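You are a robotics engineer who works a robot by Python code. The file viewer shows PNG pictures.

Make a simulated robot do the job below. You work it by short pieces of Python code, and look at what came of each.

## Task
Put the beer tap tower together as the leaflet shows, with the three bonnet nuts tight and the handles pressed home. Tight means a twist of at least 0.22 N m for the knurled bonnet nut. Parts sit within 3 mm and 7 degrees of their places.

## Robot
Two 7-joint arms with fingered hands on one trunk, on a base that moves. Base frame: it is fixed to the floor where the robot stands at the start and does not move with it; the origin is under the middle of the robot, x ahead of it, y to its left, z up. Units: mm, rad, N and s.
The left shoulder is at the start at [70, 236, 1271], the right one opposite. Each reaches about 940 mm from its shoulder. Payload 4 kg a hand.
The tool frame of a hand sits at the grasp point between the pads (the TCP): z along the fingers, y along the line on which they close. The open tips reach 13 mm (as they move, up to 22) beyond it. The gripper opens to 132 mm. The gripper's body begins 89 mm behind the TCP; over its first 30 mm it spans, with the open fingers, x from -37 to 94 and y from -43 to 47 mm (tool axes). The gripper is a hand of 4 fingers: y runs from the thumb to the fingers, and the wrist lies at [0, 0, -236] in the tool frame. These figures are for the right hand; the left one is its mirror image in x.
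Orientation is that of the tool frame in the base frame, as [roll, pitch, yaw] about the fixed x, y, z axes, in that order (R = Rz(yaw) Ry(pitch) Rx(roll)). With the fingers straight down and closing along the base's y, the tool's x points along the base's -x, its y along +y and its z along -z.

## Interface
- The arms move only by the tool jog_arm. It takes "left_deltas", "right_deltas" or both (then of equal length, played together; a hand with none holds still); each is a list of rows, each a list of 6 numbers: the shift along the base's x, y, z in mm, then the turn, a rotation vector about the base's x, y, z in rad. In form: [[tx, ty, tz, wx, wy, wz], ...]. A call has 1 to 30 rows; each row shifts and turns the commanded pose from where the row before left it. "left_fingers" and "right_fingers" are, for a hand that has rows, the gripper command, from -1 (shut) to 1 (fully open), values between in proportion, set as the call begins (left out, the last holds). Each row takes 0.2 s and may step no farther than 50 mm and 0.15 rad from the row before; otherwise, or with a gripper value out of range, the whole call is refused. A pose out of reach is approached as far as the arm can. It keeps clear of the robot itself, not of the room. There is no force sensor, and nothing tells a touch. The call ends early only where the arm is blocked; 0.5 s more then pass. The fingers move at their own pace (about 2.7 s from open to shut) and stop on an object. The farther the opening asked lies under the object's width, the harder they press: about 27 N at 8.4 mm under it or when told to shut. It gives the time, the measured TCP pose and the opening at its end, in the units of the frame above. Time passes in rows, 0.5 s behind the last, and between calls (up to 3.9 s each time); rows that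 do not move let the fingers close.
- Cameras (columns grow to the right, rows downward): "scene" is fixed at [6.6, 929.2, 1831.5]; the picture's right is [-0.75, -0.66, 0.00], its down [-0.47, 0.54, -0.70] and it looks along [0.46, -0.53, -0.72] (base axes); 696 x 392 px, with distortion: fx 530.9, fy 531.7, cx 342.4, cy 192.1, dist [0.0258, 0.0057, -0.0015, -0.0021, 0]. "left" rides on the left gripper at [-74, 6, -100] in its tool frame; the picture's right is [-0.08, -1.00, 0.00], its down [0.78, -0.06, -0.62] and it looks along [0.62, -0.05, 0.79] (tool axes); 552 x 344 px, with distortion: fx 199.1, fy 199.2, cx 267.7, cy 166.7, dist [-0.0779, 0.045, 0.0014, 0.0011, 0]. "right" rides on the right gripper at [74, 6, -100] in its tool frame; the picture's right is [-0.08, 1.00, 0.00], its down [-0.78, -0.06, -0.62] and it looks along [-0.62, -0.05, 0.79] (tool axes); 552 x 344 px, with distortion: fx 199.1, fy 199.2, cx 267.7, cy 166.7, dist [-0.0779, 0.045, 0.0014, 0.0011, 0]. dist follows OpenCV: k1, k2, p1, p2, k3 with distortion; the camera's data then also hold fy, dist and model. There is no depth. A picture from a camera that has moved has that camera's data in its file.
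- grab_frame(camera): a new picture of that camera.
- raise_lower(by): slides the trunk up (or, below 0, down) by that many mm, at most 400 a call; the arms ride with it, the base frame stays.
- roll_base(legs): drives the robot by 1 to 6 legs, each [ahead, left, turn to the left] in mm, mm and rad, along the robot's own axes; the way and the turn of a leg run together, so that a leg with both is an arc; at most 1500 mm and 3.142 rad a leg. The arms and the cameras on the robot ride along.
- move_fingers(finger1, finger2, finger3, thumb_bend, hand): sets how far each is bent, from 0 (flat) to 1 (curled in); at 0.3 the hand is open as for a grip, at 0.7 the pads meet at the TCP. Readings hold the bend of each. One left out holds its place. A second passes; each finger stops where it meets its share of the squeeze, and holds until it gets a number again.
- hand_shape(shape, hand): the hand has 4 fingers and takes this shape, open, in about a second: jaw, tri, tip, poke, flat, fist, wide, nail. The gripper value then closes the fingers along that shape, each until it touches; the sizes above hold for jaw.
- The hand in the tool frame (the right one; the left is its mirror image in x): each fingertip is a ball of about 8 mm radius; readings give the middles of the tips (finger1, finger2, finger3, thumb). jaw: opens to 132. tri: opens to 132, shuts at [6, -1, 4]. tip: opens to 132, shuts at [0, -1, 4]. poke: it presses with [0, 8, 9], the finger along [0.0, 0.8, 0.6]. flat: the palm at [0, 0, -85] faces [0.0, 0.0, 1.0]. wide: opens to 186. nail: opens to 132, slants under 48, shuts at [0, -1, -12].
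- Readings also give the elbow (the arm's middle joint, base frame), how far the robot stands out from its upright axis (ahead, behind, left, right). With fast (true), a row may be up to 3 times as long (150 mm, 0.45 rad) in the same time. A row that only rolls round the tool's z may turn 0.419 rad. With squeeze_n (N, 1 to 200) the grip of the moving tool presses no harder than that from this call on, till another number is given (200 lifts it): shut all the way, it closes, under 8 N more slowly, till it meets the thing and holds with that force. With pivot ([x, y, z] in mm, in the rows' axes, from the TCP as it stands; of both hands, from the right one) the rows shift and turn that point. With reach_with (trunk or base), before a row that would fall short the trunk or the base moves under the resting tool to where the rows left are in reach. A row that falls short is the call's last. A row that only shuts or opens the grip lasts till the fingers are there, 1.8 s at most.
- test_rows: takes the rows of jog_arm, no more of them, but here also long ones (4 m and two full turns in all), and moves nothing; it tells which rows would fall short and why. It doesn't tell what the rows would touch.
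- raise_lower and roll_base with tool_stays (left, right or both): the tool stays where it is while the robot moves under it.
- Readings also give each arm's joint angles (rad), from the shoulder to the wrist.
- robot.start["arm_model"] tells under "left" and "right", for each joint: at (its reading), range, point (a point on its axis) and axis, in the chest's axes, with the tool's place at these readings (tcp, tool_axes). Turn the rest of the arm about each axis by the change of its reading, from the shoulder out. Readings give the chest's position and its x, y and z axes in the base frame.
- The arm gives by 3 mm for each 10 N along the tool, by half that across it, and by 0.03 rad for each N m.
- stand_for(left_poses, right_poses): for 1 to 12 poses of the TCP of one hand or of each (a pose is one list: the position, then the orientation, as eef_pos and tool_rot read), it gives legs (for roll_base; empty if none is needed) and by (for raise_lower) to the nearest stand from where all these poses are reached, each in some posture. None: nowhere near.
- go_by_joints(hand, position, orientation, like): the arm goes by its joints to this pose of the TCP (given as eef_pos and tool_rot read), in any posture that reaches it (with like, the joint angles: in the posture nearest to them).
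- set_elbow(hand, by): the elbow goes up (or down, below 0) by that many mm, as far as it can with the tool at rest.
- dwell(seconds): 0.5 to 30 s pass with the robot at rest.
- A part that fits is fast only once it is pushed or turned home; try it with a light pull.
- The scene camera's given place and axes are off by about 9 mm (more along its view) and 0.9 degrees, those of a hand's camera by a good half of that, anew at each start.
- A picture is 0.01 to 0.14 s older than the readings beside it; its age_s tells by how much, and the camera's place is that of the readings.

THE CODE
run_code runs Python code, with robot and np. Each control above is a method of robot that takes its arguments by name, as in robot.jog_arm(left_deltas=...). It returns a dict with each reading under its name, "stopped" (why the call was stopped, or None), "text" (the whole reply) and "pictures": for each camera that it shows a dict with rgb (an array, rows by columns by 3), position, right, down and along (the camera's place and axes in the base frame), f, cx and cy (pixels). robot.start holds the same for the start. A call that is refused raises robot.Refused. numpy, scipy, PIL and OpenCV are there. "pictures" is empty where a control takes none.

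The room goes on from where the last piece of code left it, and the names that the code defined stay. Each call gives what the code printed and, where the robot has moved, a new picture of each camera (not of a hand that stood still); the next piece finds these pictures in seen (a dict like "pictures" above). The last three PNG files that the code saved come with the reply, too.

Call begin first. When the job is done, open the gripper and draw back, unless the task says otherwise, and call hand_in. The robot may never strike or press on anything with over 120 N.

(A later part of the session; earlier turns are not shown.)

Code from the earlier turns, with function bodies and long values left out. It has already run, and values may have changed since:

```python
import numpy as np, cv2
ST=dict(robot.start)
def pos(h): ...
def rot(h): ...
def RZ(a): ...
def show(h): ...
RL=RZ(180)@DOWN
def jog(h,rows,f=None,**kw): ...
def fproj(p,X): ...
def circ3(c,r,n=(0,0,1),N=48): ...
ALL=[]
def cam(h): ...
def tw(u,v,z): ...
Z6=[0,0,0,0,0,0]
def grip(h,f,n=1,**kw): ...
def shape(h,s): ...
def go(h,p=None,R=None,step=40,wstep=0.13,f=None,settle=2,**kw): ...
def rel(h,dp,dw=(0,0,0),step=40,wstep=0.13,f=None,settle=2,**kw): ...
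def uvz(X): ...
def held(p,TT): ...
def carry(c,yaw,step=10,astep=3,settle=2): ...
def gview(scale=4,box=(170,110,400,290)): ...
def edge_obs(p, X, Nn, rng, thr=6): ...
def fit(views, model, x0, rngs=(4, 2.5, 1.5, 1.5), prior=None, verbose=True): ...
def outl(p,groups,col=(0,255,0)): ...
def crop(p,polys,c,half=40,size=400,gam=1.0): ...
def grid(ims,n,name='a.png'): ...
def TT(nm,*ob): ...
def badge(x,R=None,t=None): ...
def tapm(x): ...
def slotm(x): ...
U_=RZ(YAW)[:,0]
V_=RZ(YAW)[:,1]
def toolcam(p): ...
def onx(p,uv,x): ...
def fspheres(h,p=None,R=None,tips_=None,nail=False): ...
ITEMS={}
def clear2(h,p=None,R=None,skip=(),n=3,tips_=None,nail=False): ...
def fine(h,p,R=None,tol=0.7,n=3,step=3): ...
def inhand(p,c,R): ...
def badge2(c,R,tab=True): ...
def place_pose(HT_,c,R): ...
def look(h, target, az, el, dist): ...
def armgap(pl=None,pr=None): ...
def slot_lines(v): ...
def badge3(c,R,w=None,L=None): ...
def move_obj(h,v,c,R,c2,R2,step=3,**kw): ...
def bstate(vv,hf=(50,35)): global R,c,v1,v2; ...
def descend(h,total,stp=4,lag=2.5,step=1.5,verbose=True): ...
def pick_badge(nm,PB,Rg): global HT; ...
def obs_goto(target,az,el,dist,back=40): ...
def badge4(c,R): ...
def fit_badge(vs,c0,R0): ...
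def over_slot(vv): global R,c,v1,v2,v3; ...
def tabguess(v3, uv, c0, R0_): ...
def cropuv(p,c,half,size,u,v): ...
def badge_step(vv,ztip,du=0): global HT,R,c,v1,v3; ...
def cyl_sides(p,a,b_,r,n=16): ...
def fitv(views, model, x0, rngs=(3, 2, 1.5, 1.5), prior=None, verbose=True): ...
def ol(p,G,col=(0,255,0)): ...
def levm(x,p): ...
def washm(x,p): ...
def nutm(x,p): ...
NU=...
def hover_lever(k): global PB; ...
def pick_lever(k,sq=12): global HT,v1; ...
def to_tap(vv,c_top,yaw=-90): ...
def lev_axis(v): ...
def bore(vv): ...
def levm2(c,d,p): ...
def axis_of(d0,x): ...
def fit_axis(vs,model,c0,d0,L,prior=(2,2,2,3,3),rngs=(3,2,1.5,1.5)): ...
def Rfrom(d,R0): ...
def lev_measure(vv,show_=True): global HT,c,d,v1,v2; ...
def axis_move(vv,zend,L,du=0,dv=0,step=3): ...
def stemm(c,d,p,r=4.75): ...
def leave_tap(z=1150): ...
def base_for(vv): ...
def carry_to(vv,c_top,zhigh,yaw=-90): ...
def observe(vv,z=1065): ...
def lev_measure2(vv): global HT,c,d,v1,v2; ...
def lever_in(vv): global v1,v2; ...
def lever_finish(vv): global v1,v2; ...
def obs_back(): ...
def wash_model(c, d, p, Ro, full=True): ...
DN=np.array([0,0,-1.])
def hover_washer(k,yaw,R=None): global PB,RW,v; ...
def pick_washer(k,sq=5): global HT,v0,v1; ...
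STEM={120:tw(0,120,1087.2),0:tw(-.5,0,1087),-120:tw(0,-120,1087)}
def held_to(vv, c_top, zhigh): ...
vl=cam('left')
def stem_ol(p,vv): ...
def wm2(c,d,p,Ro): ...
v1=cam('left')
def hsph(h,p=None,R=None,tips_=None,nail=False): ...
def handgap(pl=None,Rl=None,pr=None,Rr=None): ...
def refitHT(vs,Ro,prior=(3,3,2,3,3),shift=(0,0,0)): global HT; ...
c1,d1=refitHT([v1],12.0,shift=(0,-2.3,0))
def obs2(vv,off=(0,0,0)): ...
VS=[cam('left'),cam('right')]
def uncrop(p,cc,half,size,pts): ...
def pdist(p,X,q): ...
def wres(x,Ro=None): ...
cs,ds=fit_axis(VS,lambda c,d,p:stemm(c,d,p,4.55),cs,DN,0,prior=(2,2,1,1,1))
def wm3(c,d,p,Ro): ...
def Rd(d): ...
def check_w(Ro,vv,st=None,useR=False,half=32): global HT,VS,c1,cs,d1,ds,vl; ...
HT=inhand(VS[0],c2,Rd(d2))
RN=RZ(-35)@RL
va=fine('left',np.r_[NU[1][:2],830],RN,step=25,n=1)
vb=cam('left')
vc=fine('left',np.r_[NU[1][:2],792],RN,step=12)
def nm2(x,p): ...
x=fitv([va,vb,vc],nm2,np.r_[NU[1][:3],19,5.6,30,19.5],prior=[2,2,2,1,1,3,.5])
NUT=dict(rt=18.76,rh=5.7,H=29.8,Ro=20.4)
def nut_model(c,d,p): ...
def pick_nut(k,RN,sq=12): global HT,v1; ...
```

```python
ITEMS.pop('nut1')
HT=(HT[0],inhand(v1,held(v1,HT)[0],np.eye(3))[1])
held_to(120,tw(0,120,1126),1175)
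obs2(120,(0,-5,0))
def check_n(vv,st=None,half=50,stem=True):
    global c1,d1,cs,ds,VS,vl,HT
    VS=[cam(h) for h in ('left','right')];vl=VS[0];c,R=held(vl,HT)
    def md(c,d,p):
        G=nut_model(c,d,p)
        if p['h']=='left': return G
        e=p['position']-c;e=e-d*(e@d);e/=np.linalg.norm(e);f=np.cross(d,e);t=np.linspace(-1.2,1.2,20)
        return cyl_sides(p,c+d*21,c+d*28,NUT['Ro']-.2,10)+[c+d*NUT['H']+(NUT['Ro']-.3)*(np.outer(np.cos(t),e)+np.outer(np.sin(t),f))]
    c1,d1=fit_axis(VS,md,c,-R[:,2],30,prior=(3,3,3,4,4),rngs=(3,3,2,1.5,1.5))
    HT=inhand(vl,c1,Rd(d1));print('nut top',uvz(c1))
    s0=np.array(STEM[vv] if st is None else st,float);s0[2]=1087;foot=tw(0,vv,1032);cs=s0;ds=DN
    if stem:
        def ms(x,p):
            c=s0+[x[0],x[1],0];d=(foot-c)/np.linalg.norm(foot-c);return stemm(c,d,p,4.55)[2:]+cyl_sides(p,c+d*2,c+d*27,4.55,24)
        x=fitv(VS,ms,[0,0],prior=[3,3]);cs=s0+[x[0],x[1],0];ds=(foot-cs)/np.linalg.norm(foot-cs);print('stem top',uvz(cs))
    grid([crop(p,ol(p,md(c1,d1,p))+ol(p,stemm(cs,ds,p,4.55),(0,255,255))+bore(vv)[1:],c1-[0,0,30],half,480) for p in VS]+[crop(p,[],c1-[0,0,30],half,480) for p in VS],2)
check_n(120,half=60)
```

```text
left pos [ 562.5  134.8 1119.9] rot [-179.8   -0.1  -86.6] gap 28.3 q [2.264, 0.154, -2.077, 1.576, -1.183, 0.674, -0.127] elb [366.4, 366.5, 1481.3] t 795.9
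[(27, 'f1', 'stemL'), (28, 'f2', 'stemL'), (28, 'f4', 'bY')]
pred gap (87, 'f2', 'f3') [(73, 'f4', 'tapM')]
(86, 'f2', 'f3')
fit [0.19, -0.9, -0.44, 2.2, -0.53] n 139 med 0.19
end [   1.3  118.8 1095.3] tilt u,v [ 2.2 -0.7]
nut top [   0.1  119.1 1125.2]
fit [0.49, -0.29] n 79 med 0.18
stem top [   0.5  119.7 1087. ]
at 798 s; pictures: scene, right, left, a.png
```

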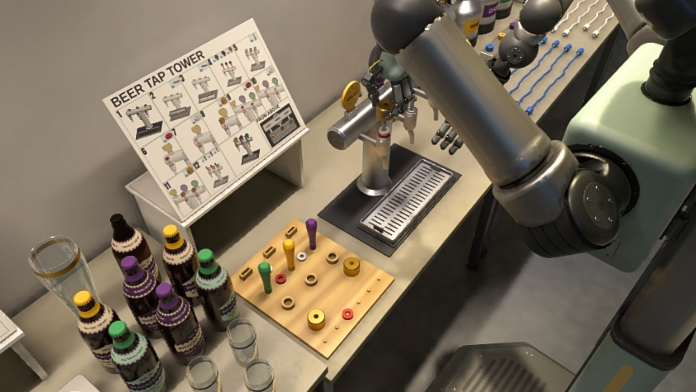

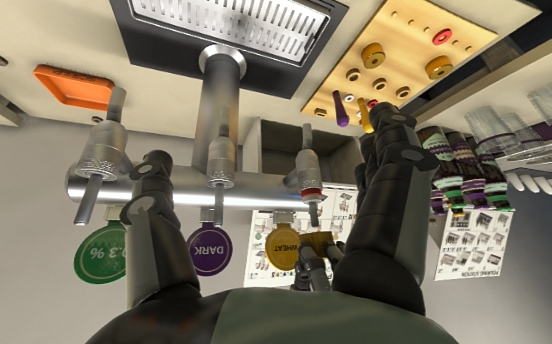

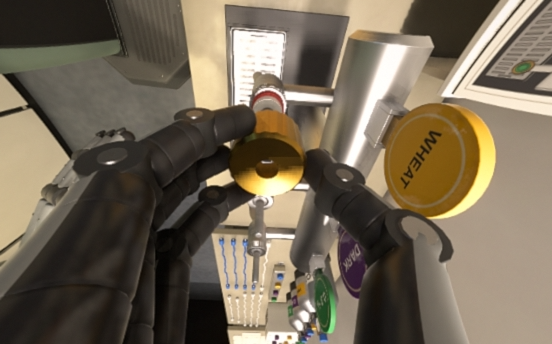

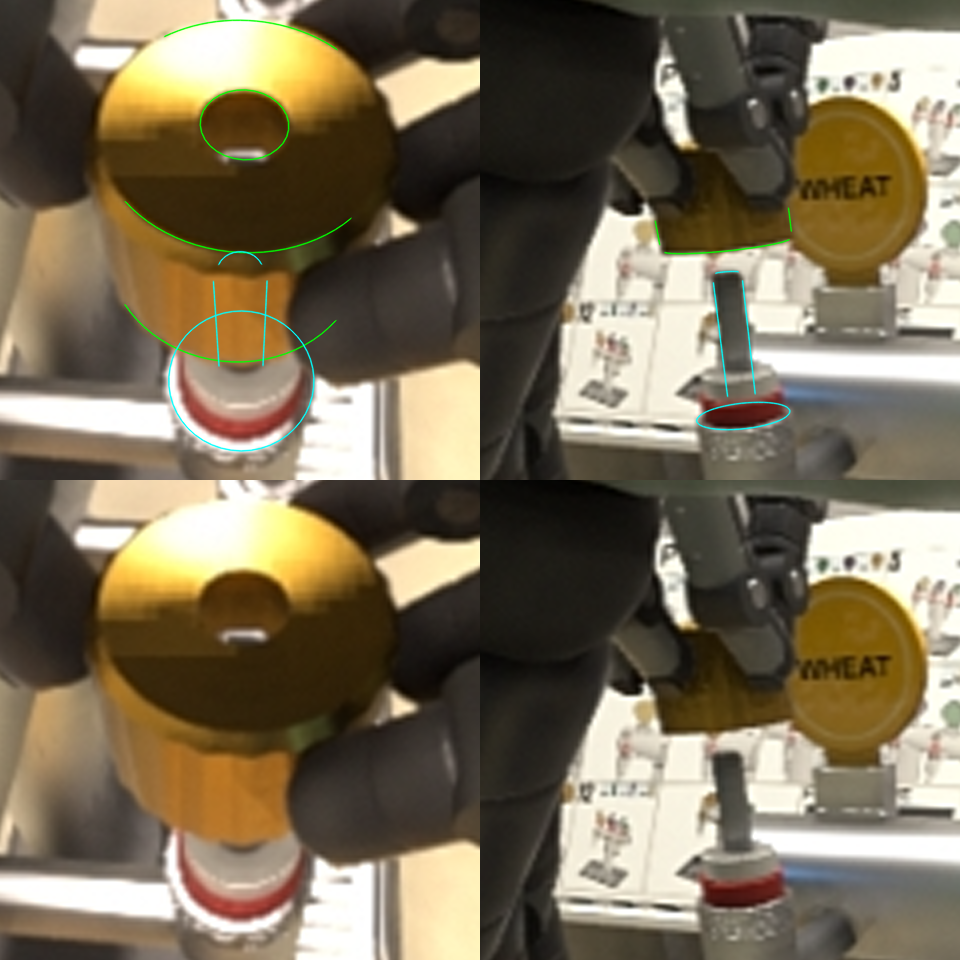

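```python
ST0=cs.copy()
c,R=held(vl,HT)
move_obj('left',vl,c,R,np.r_[cs[:2],1096],np.eye(3),step=4)
check_n(120,st=ST0,half=45,stem=False);show('left');print(armgap())
```

```text
fit [-0.01, 0.02, 0.05, -0.19, -0.11] n 140 med 0.23
end [   0.4  119.5 1066.1] tilt u,v [-0.2 -0.1]
nut top [   0.5  119.6 1096.1]
left pos [ 562.9  135.7 1090.3] rot [178.    0.5 -86.5] gap 28.3 q [2.206, 0.138, -2.096, 1.553, -1.173, 0.663, -0.133] elb [383.1, 362.4, 1465.6] t 799.7
(76, 'f2', 'f3')
at 800 s; pictures: scene, left, a.png
```

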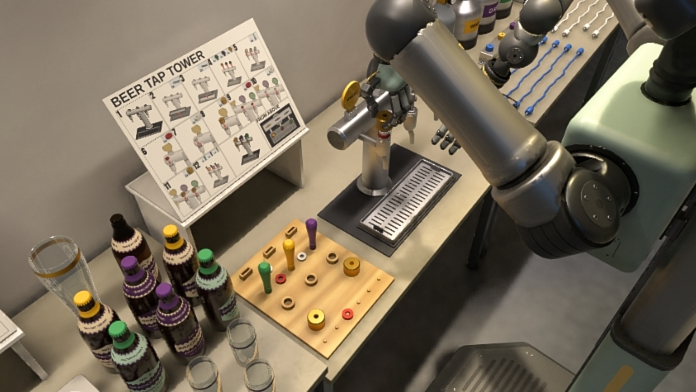

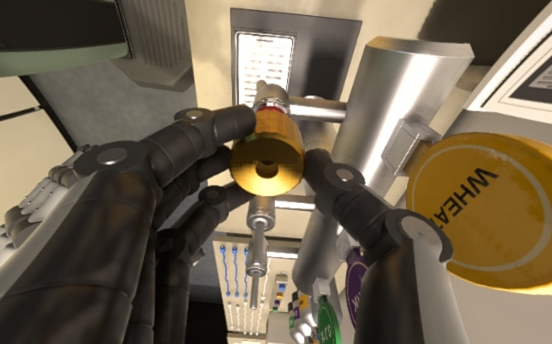

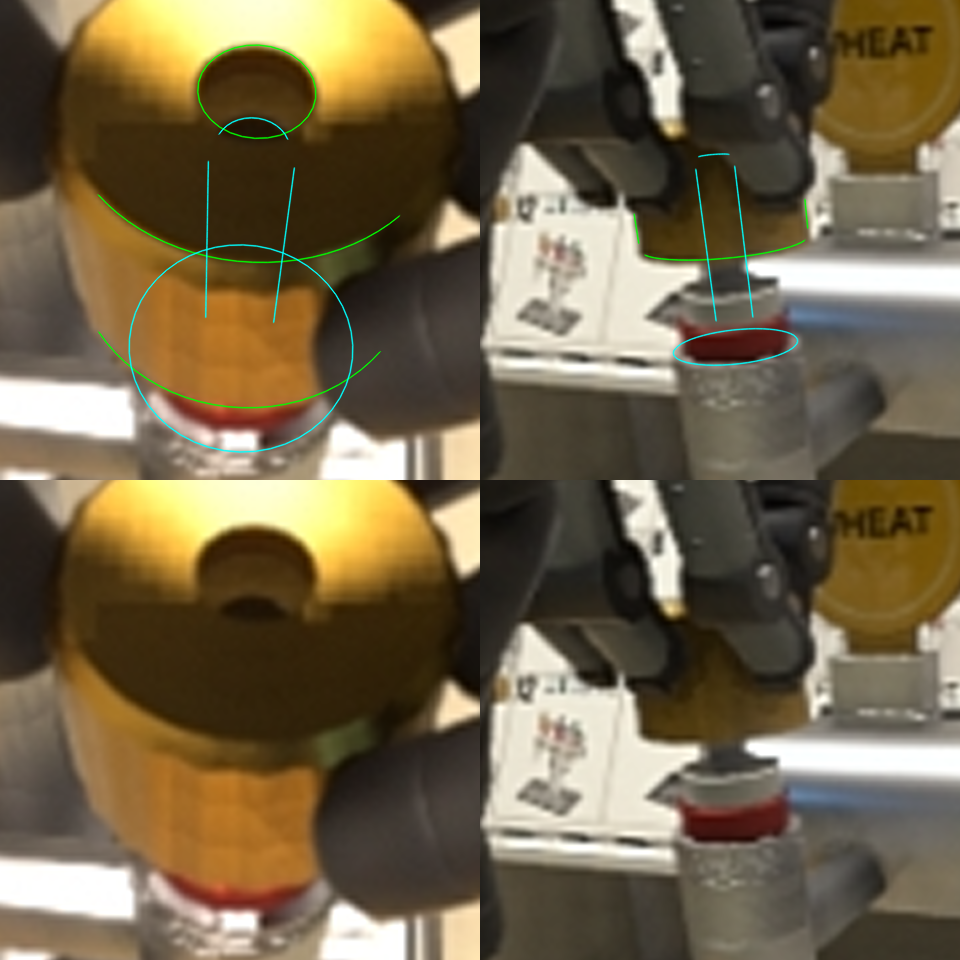

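```python
def lower(total,stp=2.5,lag=1.8,pics=True,half=45,every=1):
    ims=[];v=cam('left');z0=(v['tp'][2]+pos('left')[2])/2;d=0;log=[];i=0
    while d<total-1e-6:
        s=min(stp,total-d);rel('left',[0,0,-s],step=max(1.25,stp/2),settle=1);d+=s;v=cam('left');c,R=held(v,HT);l=v['tp'][2]-(z0-d)
        log.append((round(float(c[2]),1),round(float(l),1)));i+=1
        if pics and (i%every==0 or l>lag or d>=total-1e-6): ims.append([crop(p,[],c-[0,0,15],half,340) for p in(v,cam('right'))])
        if l>lag or ST['stopped']: break
    print(log,uvz(c))
    if pics: ims=ims[-4:];grid([x[0] for x in ims]+[x[1] for x in ims],len(ims))
    return l
lower(12.5)
```

```text
[(1094.8, 1.2), (1092.0, 0.8), (1089.8, 1.1), (1087.0, 0.9), (1084.1, 0.4)] [   0.2  119.2 1084.1]
at 803 s; pictures: scene, left, a.png
```

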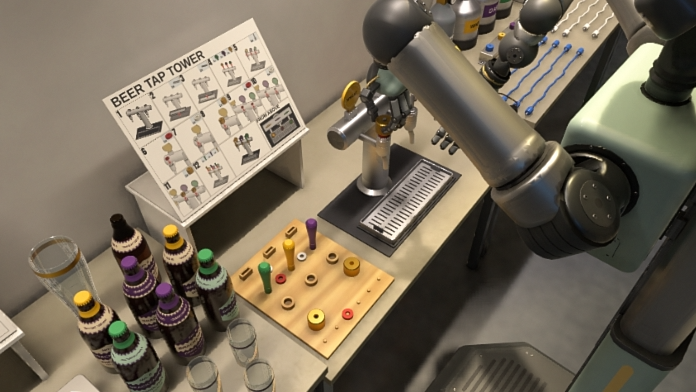

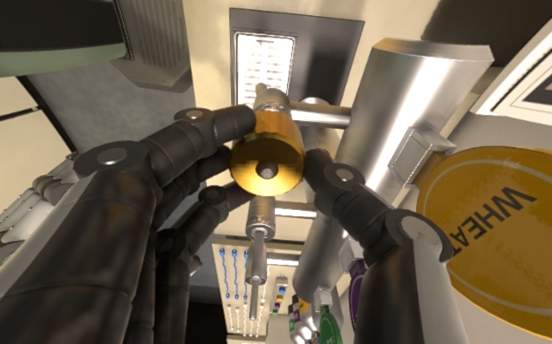

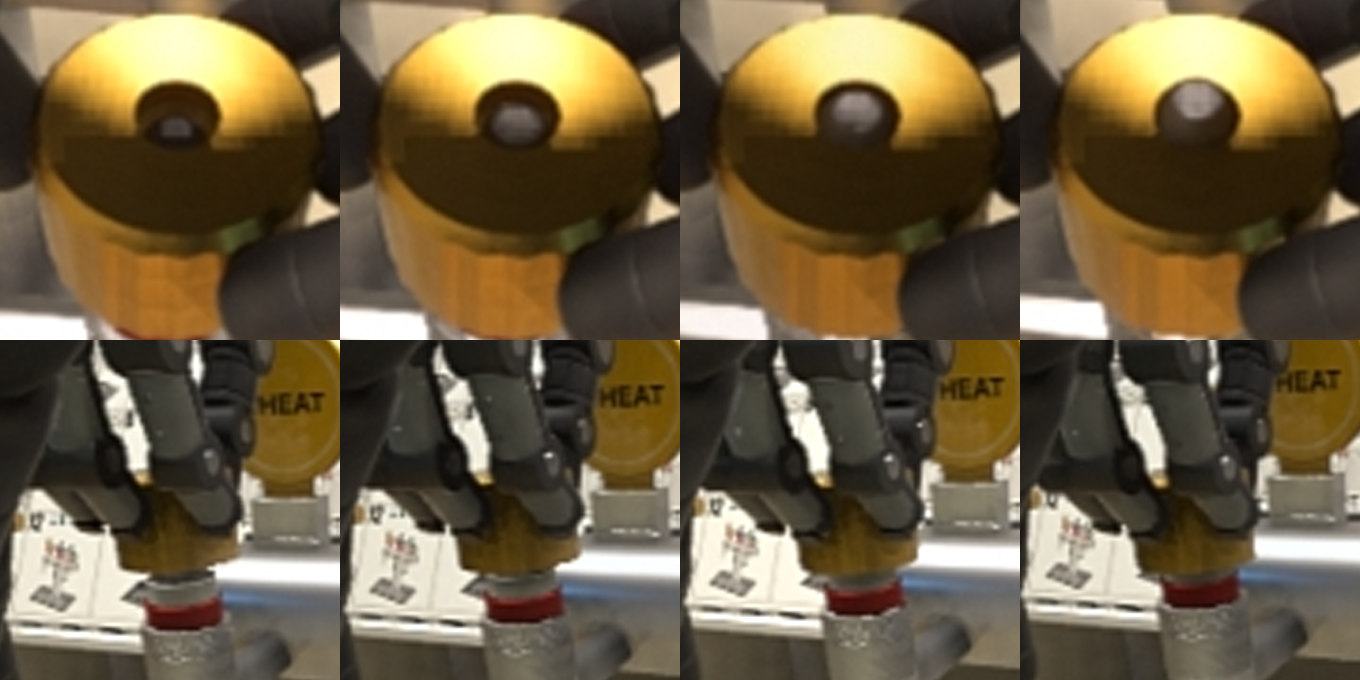

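```python
v=cam('left');c,R=held(v,HT)
move_obj('left',v,c,R,tw(0,120,1074),np.eye(3),step=3)
check_n(120,st=ST0,half=45,stem=False)
```

```text
fit [-0.03, -0.05, -0.03, -0.11, 0.16] n 131 med 0.24
end [  -1.1  119.9 1044.7] tilt u,v [-0.3  0. ]
nut top [  -1.   119.9 1074.7]
at 805 s; pictures: scene, left, a.png
```

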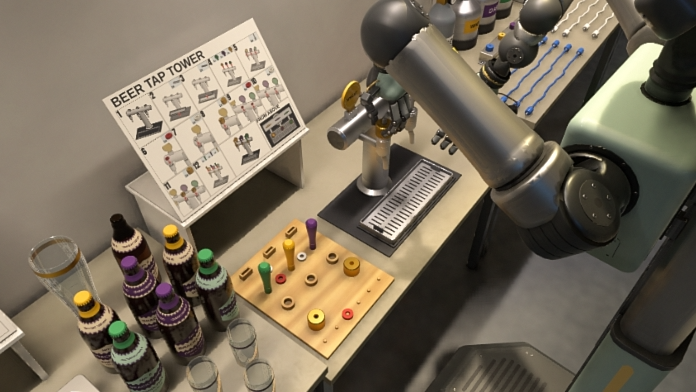

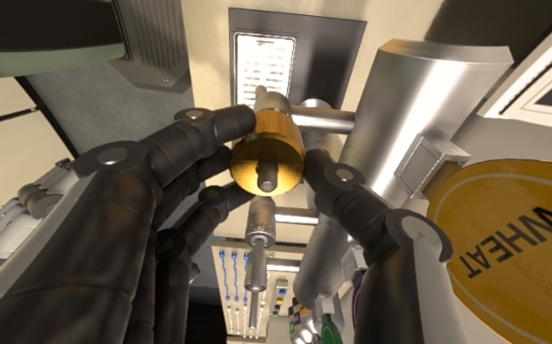

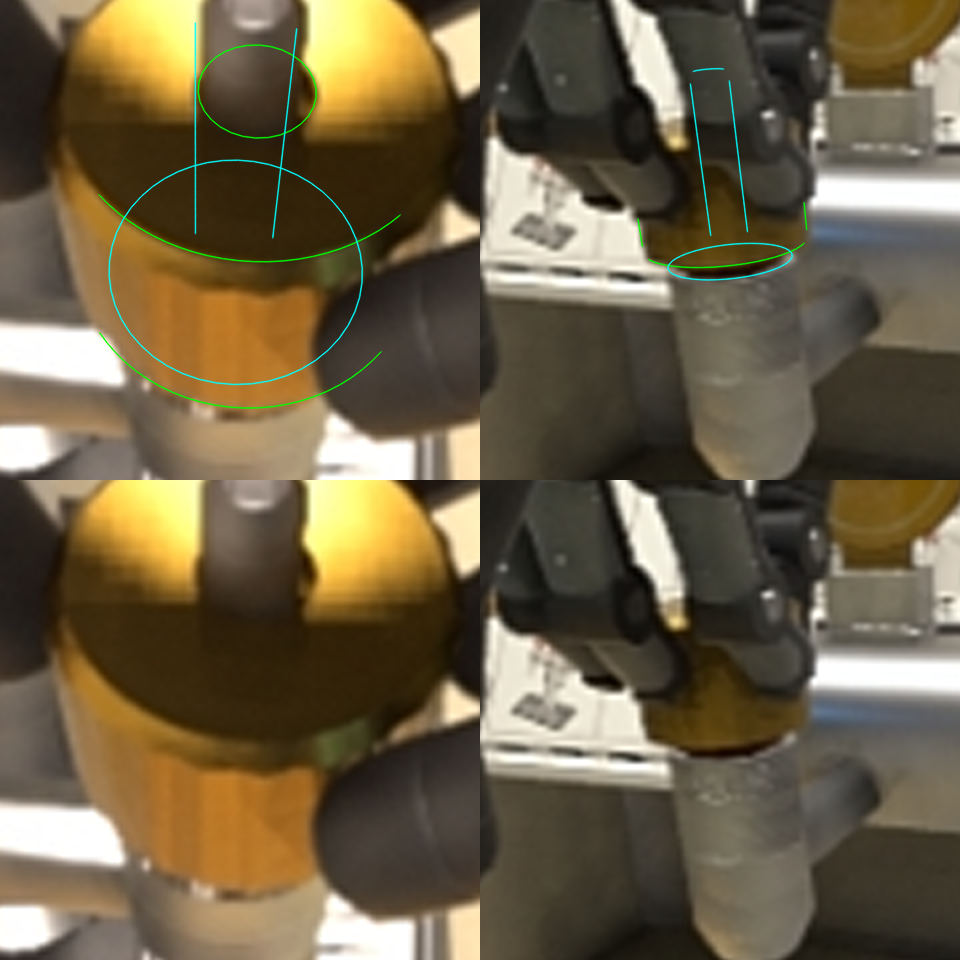

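```python
rel('left',U_*.9-V_*.3,step=1.5,settle=1)
lower(16,stp=2,lag=2.2,every=2);show('left')
```

```text
[(1073.1, 0.8), (1070.2, -0.1), (1067.8, -0.5), (1066.5, 0.2), (1065.7, 1.4), (1065.6, 3.2)] [   0.3  119.8 1065.6]
left pos [ 561.5  136.5 1059.4] rot [178.2   0.6 -86.4] gap 29.0 q [2.164, 0.134, -2.124, 1.573, -1.121, 0.614, -0.101] elb [390.1, 359.6, 1447.3] t 810.3
at 810 s; pictures: scene, left, a.png
```

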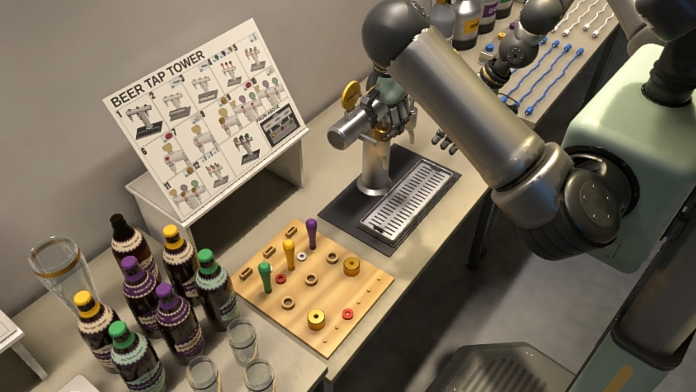

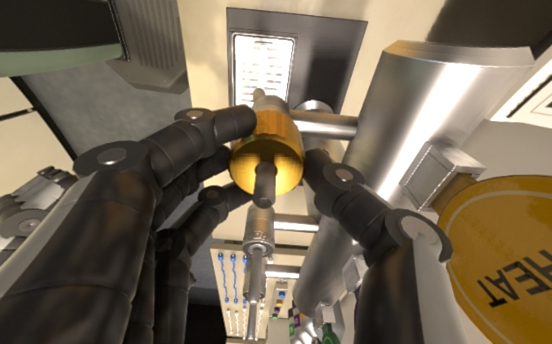

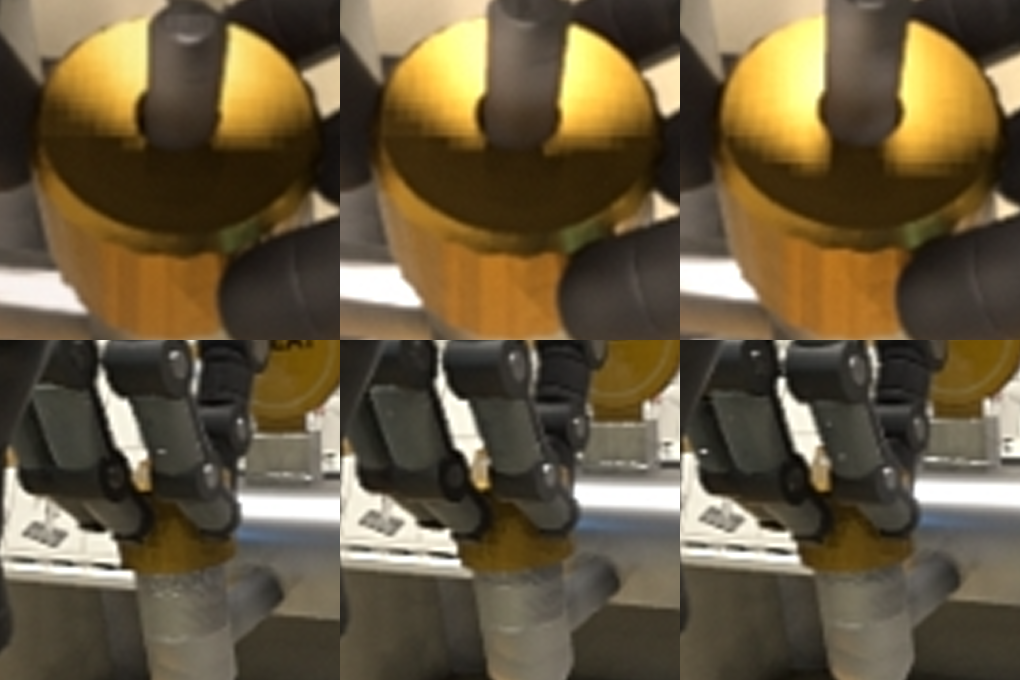

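```python
rel('left',[0,0,2],step=2,settle=1)
v=cam('left');c,R=held(v,HT);print(uvz(c))
AX=tw(0,120,0)
def swept(a,p=None,R=None):
    p=pos('left') if p is None else p;R=rot('left') if R is None else R
    return AX+RZ(a)@(p-AX),RZ(a)@R
for a in range(-45,211,15):
    p,R=swept(a);print(a,clear2('left',p,R,skip=('stemL','tapL'),n=2),handgap(p,R))
def rows_turn(deg,dz=0,stp=0.2):
    n=int(np.ceil(abs(np.radians(deg))/stp));return [[0,0,dz/n,0,0,float(np.radians(deg)/n)]]*n
piv=AX-pos('left');piv[2]=0;print(piv)
print(robot.test_rows(left_deltas=rows_turn(180,0,.14))['text'])
```

```text
[   0.4  119.8 1065.8]
-45 [(36, 'f4', 'shankL'), (38, 'f3', 'shankL')] (69, 'f3', 'f3')
-30 [(34, 'f4', 'shankL'), (36, 'f4', 'bY')] (66, 'f3', 'f3')
-15 [(31, 'f4', 'bY'), (33, 'f4', 'bar')] (66, 'f3', 'f3')
0 [(28, 'f4', 'bY'), (32, 'f4', 'bar')] (65, 'f2', 'f3')
15 [(30, 'f4', 'bY'), (32, 'f4', 'bar')] (64, 'f2', 'f3')
30 [(34, 'f4', 'shankL'), (35, 'f4', 'bY')] (67, 'f1', 'f3')
45 [(36, 'f4', 'shankL'), (38, 'f3', 'shankL')] (66, 'f1', 'f3')
60 [(37, 'f3', 'shankL'), (37, 'f4', 'shankL')] (68, 'f1', 'f3')
75 [(35, 'f3', 'shankL'), (38, 'f4', 'shankL')] (70, 'cam', 'f3')
90 [(33, 'f3', 'shankL'), (36, 'f3', 'bar')] (60, 'cam', 'f3')
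105 [(32, 'f3', 'shankL'), (34, 'f3', 'bar')] (54, 'cam', 'f3')
120 [(32, 'f3', 'shankL'), (33, 'f3', 'bar')] (55, 'cam', 'f3')
135 [(32, 'f3', 'bY'), (32, 'f3', 'shankL')] (57, 'cam', 'palm')
150 [(31, 'f3', 'bY'), (33, 'f3', 'shankL')] (65, 'cam', 'palm')
165 [(31, 'f2', 'bY'), (33, 'f2', 'bar')] (71, 'f4', 'f3')
180 [(30, 'f2', 'bY'), (32, 'f2', 'bar')] (65, 'f4', 'f3')
195 [(32, 'f1', 'bY'), (32, 'f2', 'bY')] (63, 'f4', 'f3')
210 [(31, 'f1', 'bY'), (34, 'f1', 'bar')] (65, 'f4', 'f3')
[2.3 1.3 0. ]
every row is in reach
left fingertips at the last pose, as now bent (base frame): [[577.0, 115.0, 1056.0], [587.0, 138.0, 1055.0], [571.0, 160.0, 1054.0], [534.0, 135.0, 1055.0]]
at 811 s; pictures: scene
```

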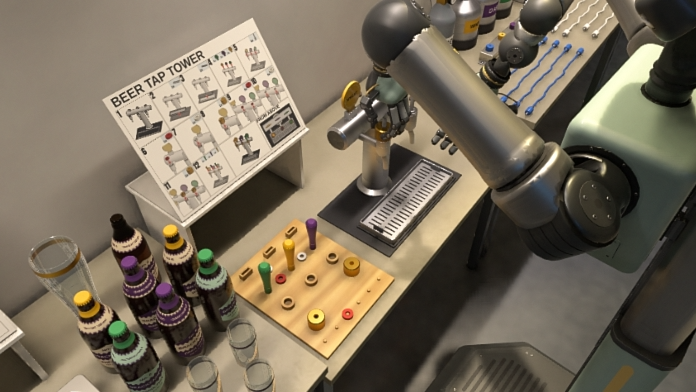

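```python
def yawL(): 
    R=rot('left')@RL.T;return np.degrees(np.arctan2(R[1,0],R[0,0]))
def turn(deg,dz=0,stp=0.14,settle=1):
    v=cam('left');piv=AX-v['tp'];piv[2]=0
    r=jog('left',rows_turn(deg,dz,stp)+[Z6]*settle,pivot=[float(t) for t in piv])
    return r
def nut_now(pr=True):
    global c1,d1
    v=cam('left');c,R=held(v,HT)
    x=fitv([v],lambda x,p:[g for i,g in enumerate(nut_model(c+x,DN,p)) if i!=2],[0,0,0],prior=[3,3,3],rngs=(3,2,1.5),verbose=False);c1=c+x
    if pr: print('yaw %.1f'%yawL(),'tcp',uvz(v['tp']),'nut',uvz(c1),'gap',ST['left_finger_gap'],'q7',ST['left_joint angles'][6],'t',ST['t'])
    return v,c1
ims=[]
def snap(v,c): 
    ims.append([crop(v,ol(v,nut_model(c,DN,v)),c-[0,0,10],55,340),crop(cam('right'),[],np.r_[AX[:2],1045],40,340)])
def flush(): 
    global ims
    ims=ims[-4:];grid([x[0] for x in ims]+[x[1] for x in ims],len(ims));ims=[]
snap(*nut_now())
turn(70);snap(*nut_now());turn(70);snap(*nut_now());print(armgap())
turn(-60,-.5);snap(*nut_now());flush()
```

```text
yaw -86.4 tcp [  -1.6  119.6 1059.9] nut [   0.1  119.1 1065.8] gap 28.9 q7 -0.103 t 810.8
yaw -16.7 tcp [  -1.8  120.4 1058.4] nut [  -4.8  122.9 1070.5] gap 27.4 q7 1.054 t 813.1
yaw 53.8 tcp [   1.1  118.8 1059.3] nut [   0.5  119.1 1067. ] gap 27.8 q7 2.314 t 815.5
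(57, 'cam', 'palm')
yaw -5.8 tcp [  -0.9  117.9 1059. ] nut [  -2.2  119.7 1067.9] gap 28.3 q7 1.332 t 817.5
at 818 s; pictures: scene, left, a.png
```

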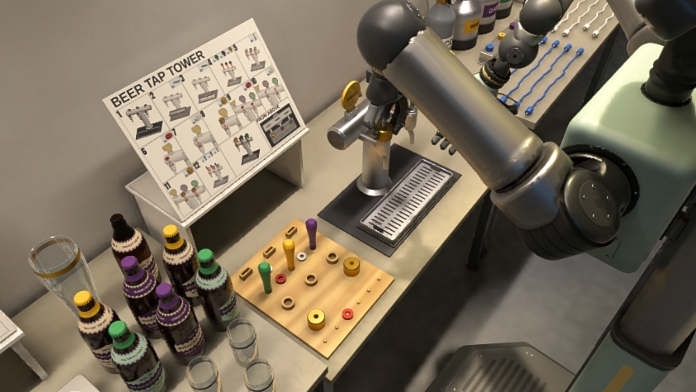

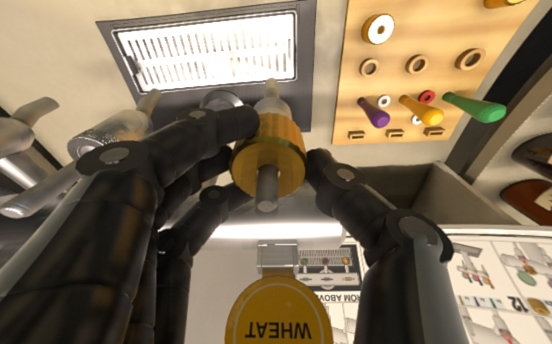

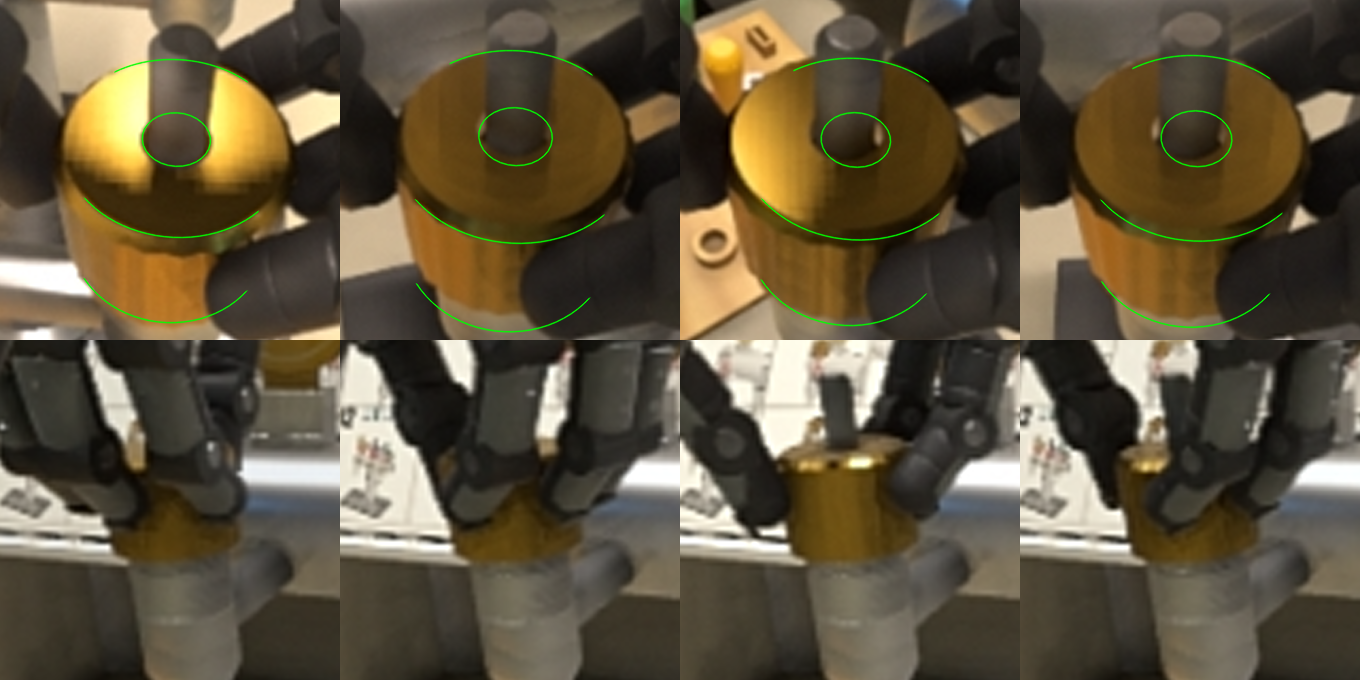

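```python
NZ=1066.
def nut_z(p=None):
    global NZ
    p=cam('right') if p is None else p
    def md(x,p):
        c=np.r_[AX[:2],x[0]-NUT['H']];e=p['position']-c;e[2]=0;e/=np.linalg.norm(e);f=np.cross([0,0,1],e);t=np.linspace(-.7,.7,24)
        return [c+(NUT['Ro']-.3)*(np.outer(np.cos(t),e)+np.outer(np.sin(t),f))]
    x=fitv([p],md,[NZ],prior=[5],rngs=(2.5,2,1.5),verbose=False);NZ=float(x[0]);return NZ,p,md(x,p)
def snap2():
    z,p,G=nut_z();v=cam('left');print('yaw %.1f'%yawL(),'tcp',uvz(v['tp']),'nut top %.2f'%z,'gap',ST['left_finger_gap'],'t',ST['t'])
    ims.append([crop(v,[],np.r_[AX[:2],z-10],55,340),crop(p,ol(p,G),np.r_[AX[:2],1045],30,340)]);return z
snap2()
for i in range(3): turn(-40,-.3);snap2()
flush()
```

```text
yaw -5.8 tcp [  -0.9  117.9 1059. ] nut top 1064.85 gap 28.3 t 817.5
yaw -46.1 tcp [  -1.5  119.2 1058.8] nut top 1064.68 gap 27.0 t 819.0
yaw -86.2 tcp [  -0.9  119.4 1058.1] nut top 1064.48 gap 27.0 t 820.5
yaw -126.1 tcp [  -1.3  121.4 1057.1] nut top 1064.41 gap 26.4 t 821.8
at 822 s; pictures: scene, left, a.png
```

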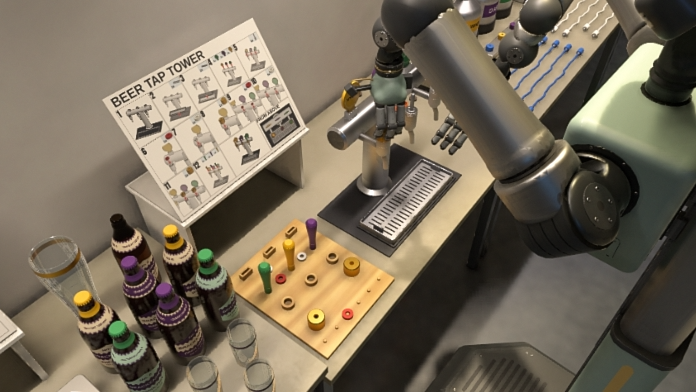

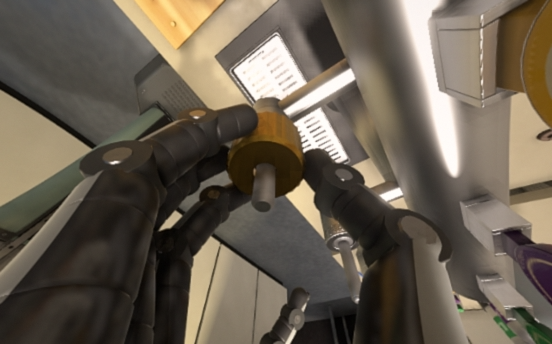

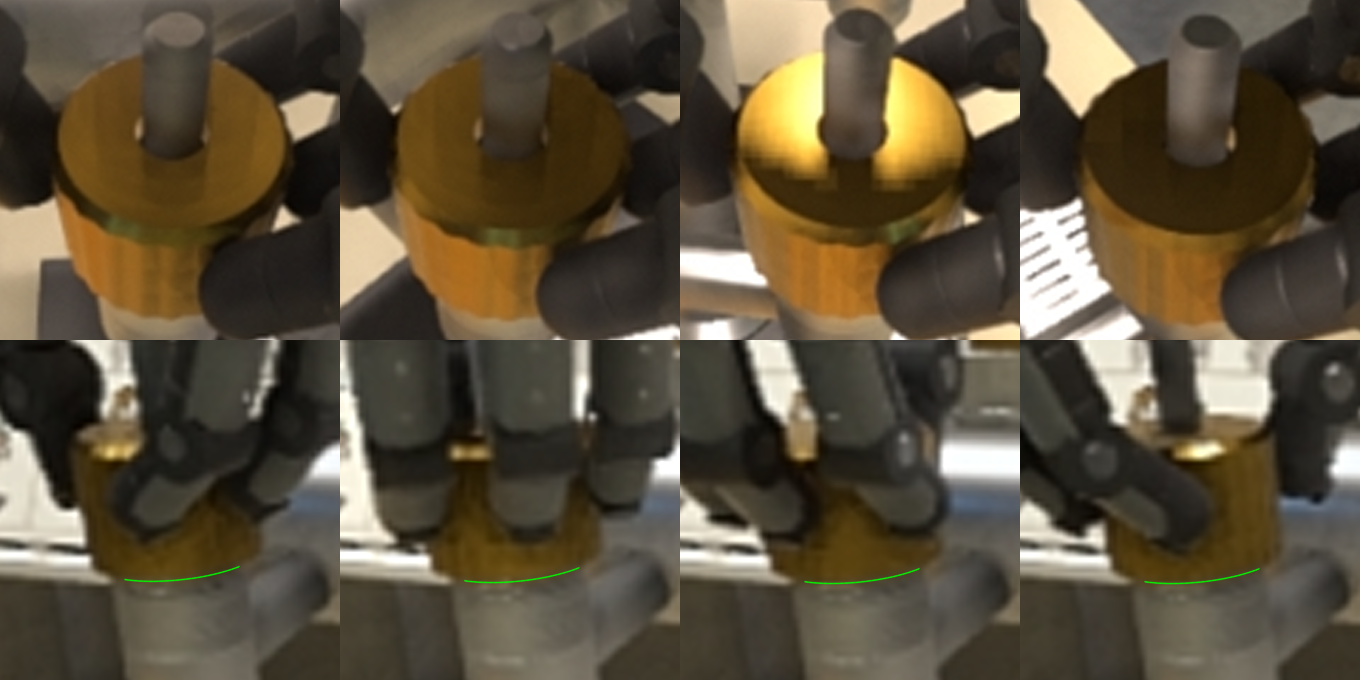

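```python
def regrip(yaw0=54,sq=12):
    grip('left',-0.17,3)
    R=RZ(yaw0)@RL;p=np.r_[AX[:2],NZ-7]+R@[0.3,1.8,0]
    v=cam('left');y0=yawL()
    # straighten and centre first, then roll about the tool's own axis
    Rv=RZ(y0)@RL;pv=np.r_[AX[:2],NZ-7]
    go('left',pv,Rv,step=3,settle=0)
    jog('left',rows_turn(yaw0-y0,0,.3)+[Z6])
    fine('left',p,R,tol=.8,n=2)
    grip('left',-1,3,squeeze_n=sq)
def stroke(total=180,seg=60,pitch=1.5,lagstop=.6):
    y0=yawL();done=0
    while done<total-1e-6:
        s=min(seg,total-done);turn(-s,-pitch*s/360);done+=s;lag=(yawL()-(y0-done)+180)%360-180
        print('lag %.2f'%lag,end=' ');snap2()
        if lag>lagstop or ST['stopped']: print(ST['left_fingertips']);break
    return lag
regrip();snap2();print(ST['left_fingertips']);stroke();flush()
```

```text
yaw 54.0 tcp [   1.5  120.1 1058.4] nut top 1063.16 gap 30.0 t 830.3
[[-23.1, 14.3, 4.6], [-0.4, 26.8, 5.6], [23.0, 12.5, 5.1], [-0.3, -31.5, 3.9]]
lag 0.01 yaw -6.0 tcp [   1.   117.8 1058.8] nut top 1063.06 gap 27.8 t 832.5
lag -0.15 yaw -66.1 tcp [  -2.1  119.  1058.3] nut top 1063.05 gap 27.4 t 834.5
lag -0.31 yaw -126.3 tcp [  -2.1  121.  1057.4] nut top 1063.65 gap 26.8 t 836.6
at 837 s; pictures: scene, a.png
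```

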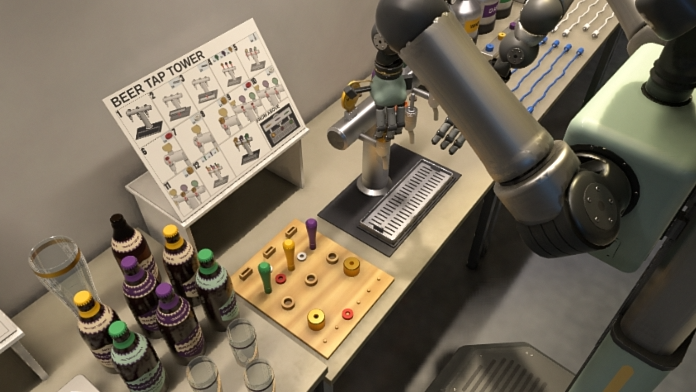

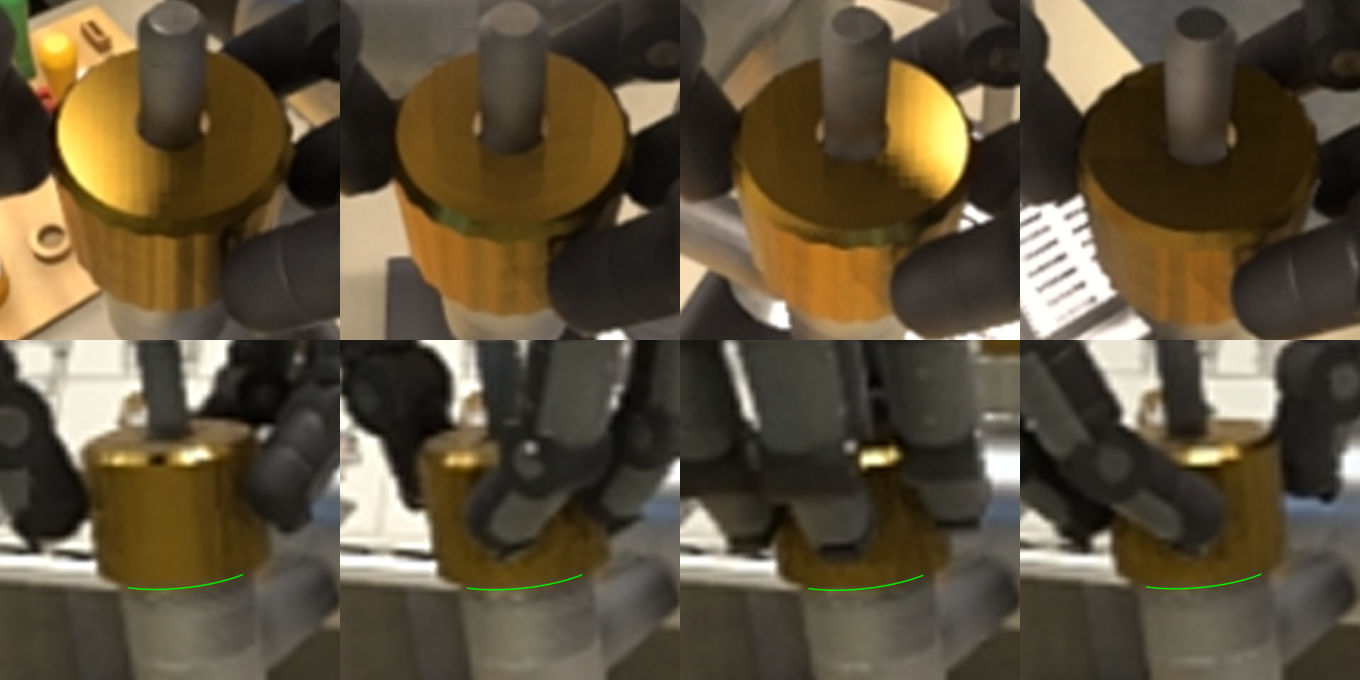

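```python
def profile(p,zs,r,t=np.linspace(-.5,.5,21)):
    c=np.r_[AX[:2],0];e=p['position']-c;e[2]=0;e/=np.linalg.norm(e);f=np.cross([0,0,1],e);o=[]
    im=p['rgb'].astype(np.float32)
    for z in zs:
        uv=fproj(p,c+[0,0,z]+r*(np.outer(np.cos(t),e)+np.outer(np.sin(t),f))).astype(np.float32)
        o.append(cv2.remap(im,uv[:,:1].copy(),uv[:,1:].copy(),cv2.INTER_LINEAR).reshape(-1,3).mean(0))
    return np.array(o)
def rim(p):
    zs=np.arange(1020,1045,.1);P=profile(p,zs,20.1);g=np.gradient(P[:,2]-.3*P[:,0]);i=np.argmin(g[20:-20])+20;w=np.clip(-g[i-20:i+21],0,None)**2;zn=(zs[i-20:i+21]*w).sum()/w.sum()
    zs=np.arange(1005,1024,.1);P=profile(p,zs,15.5).sum(1);P=P-np.polyval(np.polyfit(zs,P,2),zs);i=np.argmax(P[15:-15])+15;w=np.clip(P[i-15:i+16],0,None)**2;zb=(zs[i-15:i+16]*w).sum()/w.sum()
    return zn,zb
for q in [q for q in ALL if q['h']=='right'][-14:]: print(np.round(rim(q),2),round(rim(q)[0]-rim(q)[1],2))
def snap2():
    z,p,G=nut_z();v=cam('left');a,b_=rim(p);print('yaw %.1f'%yawL(),'tcp',uvz(v['tp']),'nut top %.2f'%z,'rim-ring %.2f'%(a-b_),'gap',ST['left_finger_gap'],'t',ST['t'])
    ims.append([crop(v,[],np.r_[AX[:2],z-10],55,340),crop(p,ol(p,G),np.r_[AX[:2],1040],30,340)]);return z
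regrip();snap2();stroke(seg=45);flush()
```

```text
[1036.5 1013.4] 23.12
[1036.  1014.3] 21.74
[1035.9 1014.6] 21.3
[1036.  1014.2] 21.83
[1035.6 1013.5] 22.09
[1035.2 1013.8] 21.34
[1035.1 1013.8] 21.33
[1035.  1013.6] 21.38
[1034.8 1013.5] 21.26
[1034.7 1013.6] 21.07
[1033.3 1012.4] 20.94
[1033.2 1012.5] 20.76
[1033.2 1012.4] 20.78
[1033.9 1014.1] 19.79
yaw 53.8 tcp [   1.4  119.8 1057. ] nut top 1063.43 rim-ring 19.74 gap 30.3 t 845.0
lag 0.25 yaw 9.1 tcp [   0.3  118.7 1056.5] nut top 1062.75 rim-ring 19.53 gap 28.0 t 846.7
lag -0.07 yaw -36.3 tcp [  -1.5  118.7 1056.7] nut top 1063.15 rim-ring 19.43 gap 27.9 t 848.3
lag 0.07 yaw -81.1 tcp [  -2.   120.2 1055.8] nut top 1063.19 rim-ring 19.35 gap 26.6 t 849.9
lag -0.14 yaw -126.3 tcp [  -0.4  122.7 1055.4] nut top 1063.01 rim-ring 19.20 gap 27.5 t 851.4
at 851 s; pictures: scene, a.png
```

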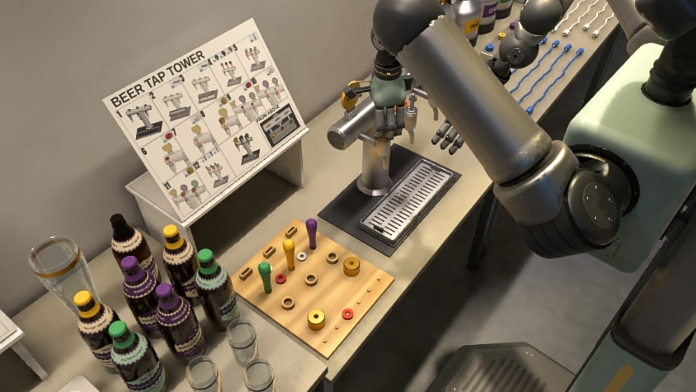

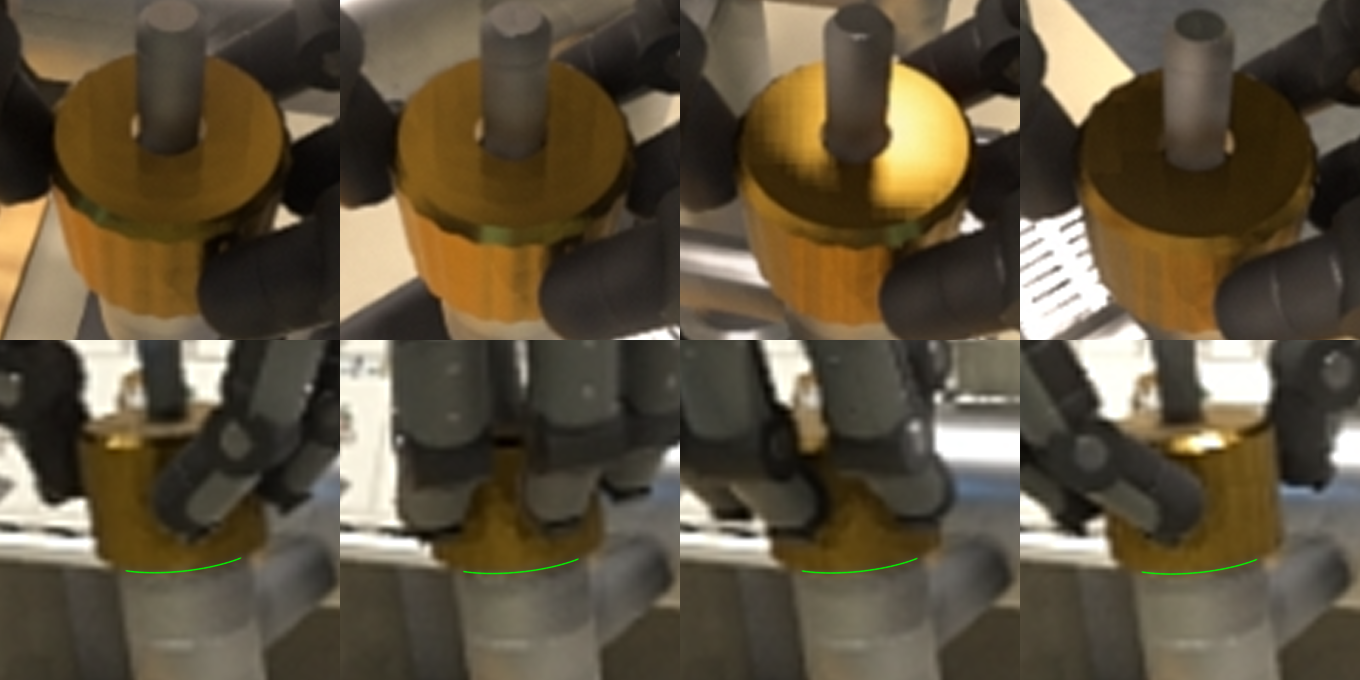

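```python
for k in range(2):
    regrip();snap2();lag=stroke(seg=45,pitch=1.25)
    if lag>.6: break
flush()
```

```text
yaw 53.9 tcp [   2.1  118.7 1055.9] nut top 1062.86 rim-ring 19.26 gap 29.8 t 859.5
lag -0.09 yaw 8.8 tcp [   0.7  118.  1055.5] nut top 1062.91 rim-ring 19.19 gap 28.3 t 861.1
lag -0.24 yaw -36.4 tcp [  -1.5  119.2 1054.9] nut top 1062.48 rim-ring 18.83 gap 27.7 t 862.9
lag 0.13 yaw -81.0 tcp [  -2.5  120.  1054.9] nut top 1062.34 rim-ring 18.80 gap 26.6 t 864.6
lag -0.08 yaw -126.2 tcp [  -1.1  121.7 1055. ] nut top 1062.20 rim-ring 18.54 gap 26.1 t 866.3
yaw 53.7 tcp [   2.8  119.1 1054.8] nut top 1061.95 rim-ring 18.23 gap 31.6 t 874.7
lag 0.25 yaw 9.0 tcp [   0.8  118.9 1054.3] nut top 1061.72 rim-ring 18.09 gap 28.7 t 876.5
lag 0.33 yaw -35.9 tcp [  -0.4  117.6 1054.2] nut top 1061.57 rim-ring 17.89 gap 28.7 t 878.4
lag 0.24 yaw -81.0 tcp [  -1.2  119.3 1054.5] nut top 1061.51 rim-ring 17.89 gap 29.3 t 880.0
lag 0.21 yaw -126.1 tcp [  -1.5  120.5 1054.7] nut top 1061.09 rim-ring 17.43 gap 28.7 t 881.8
at 882 s; pictures: scene, a.png
```

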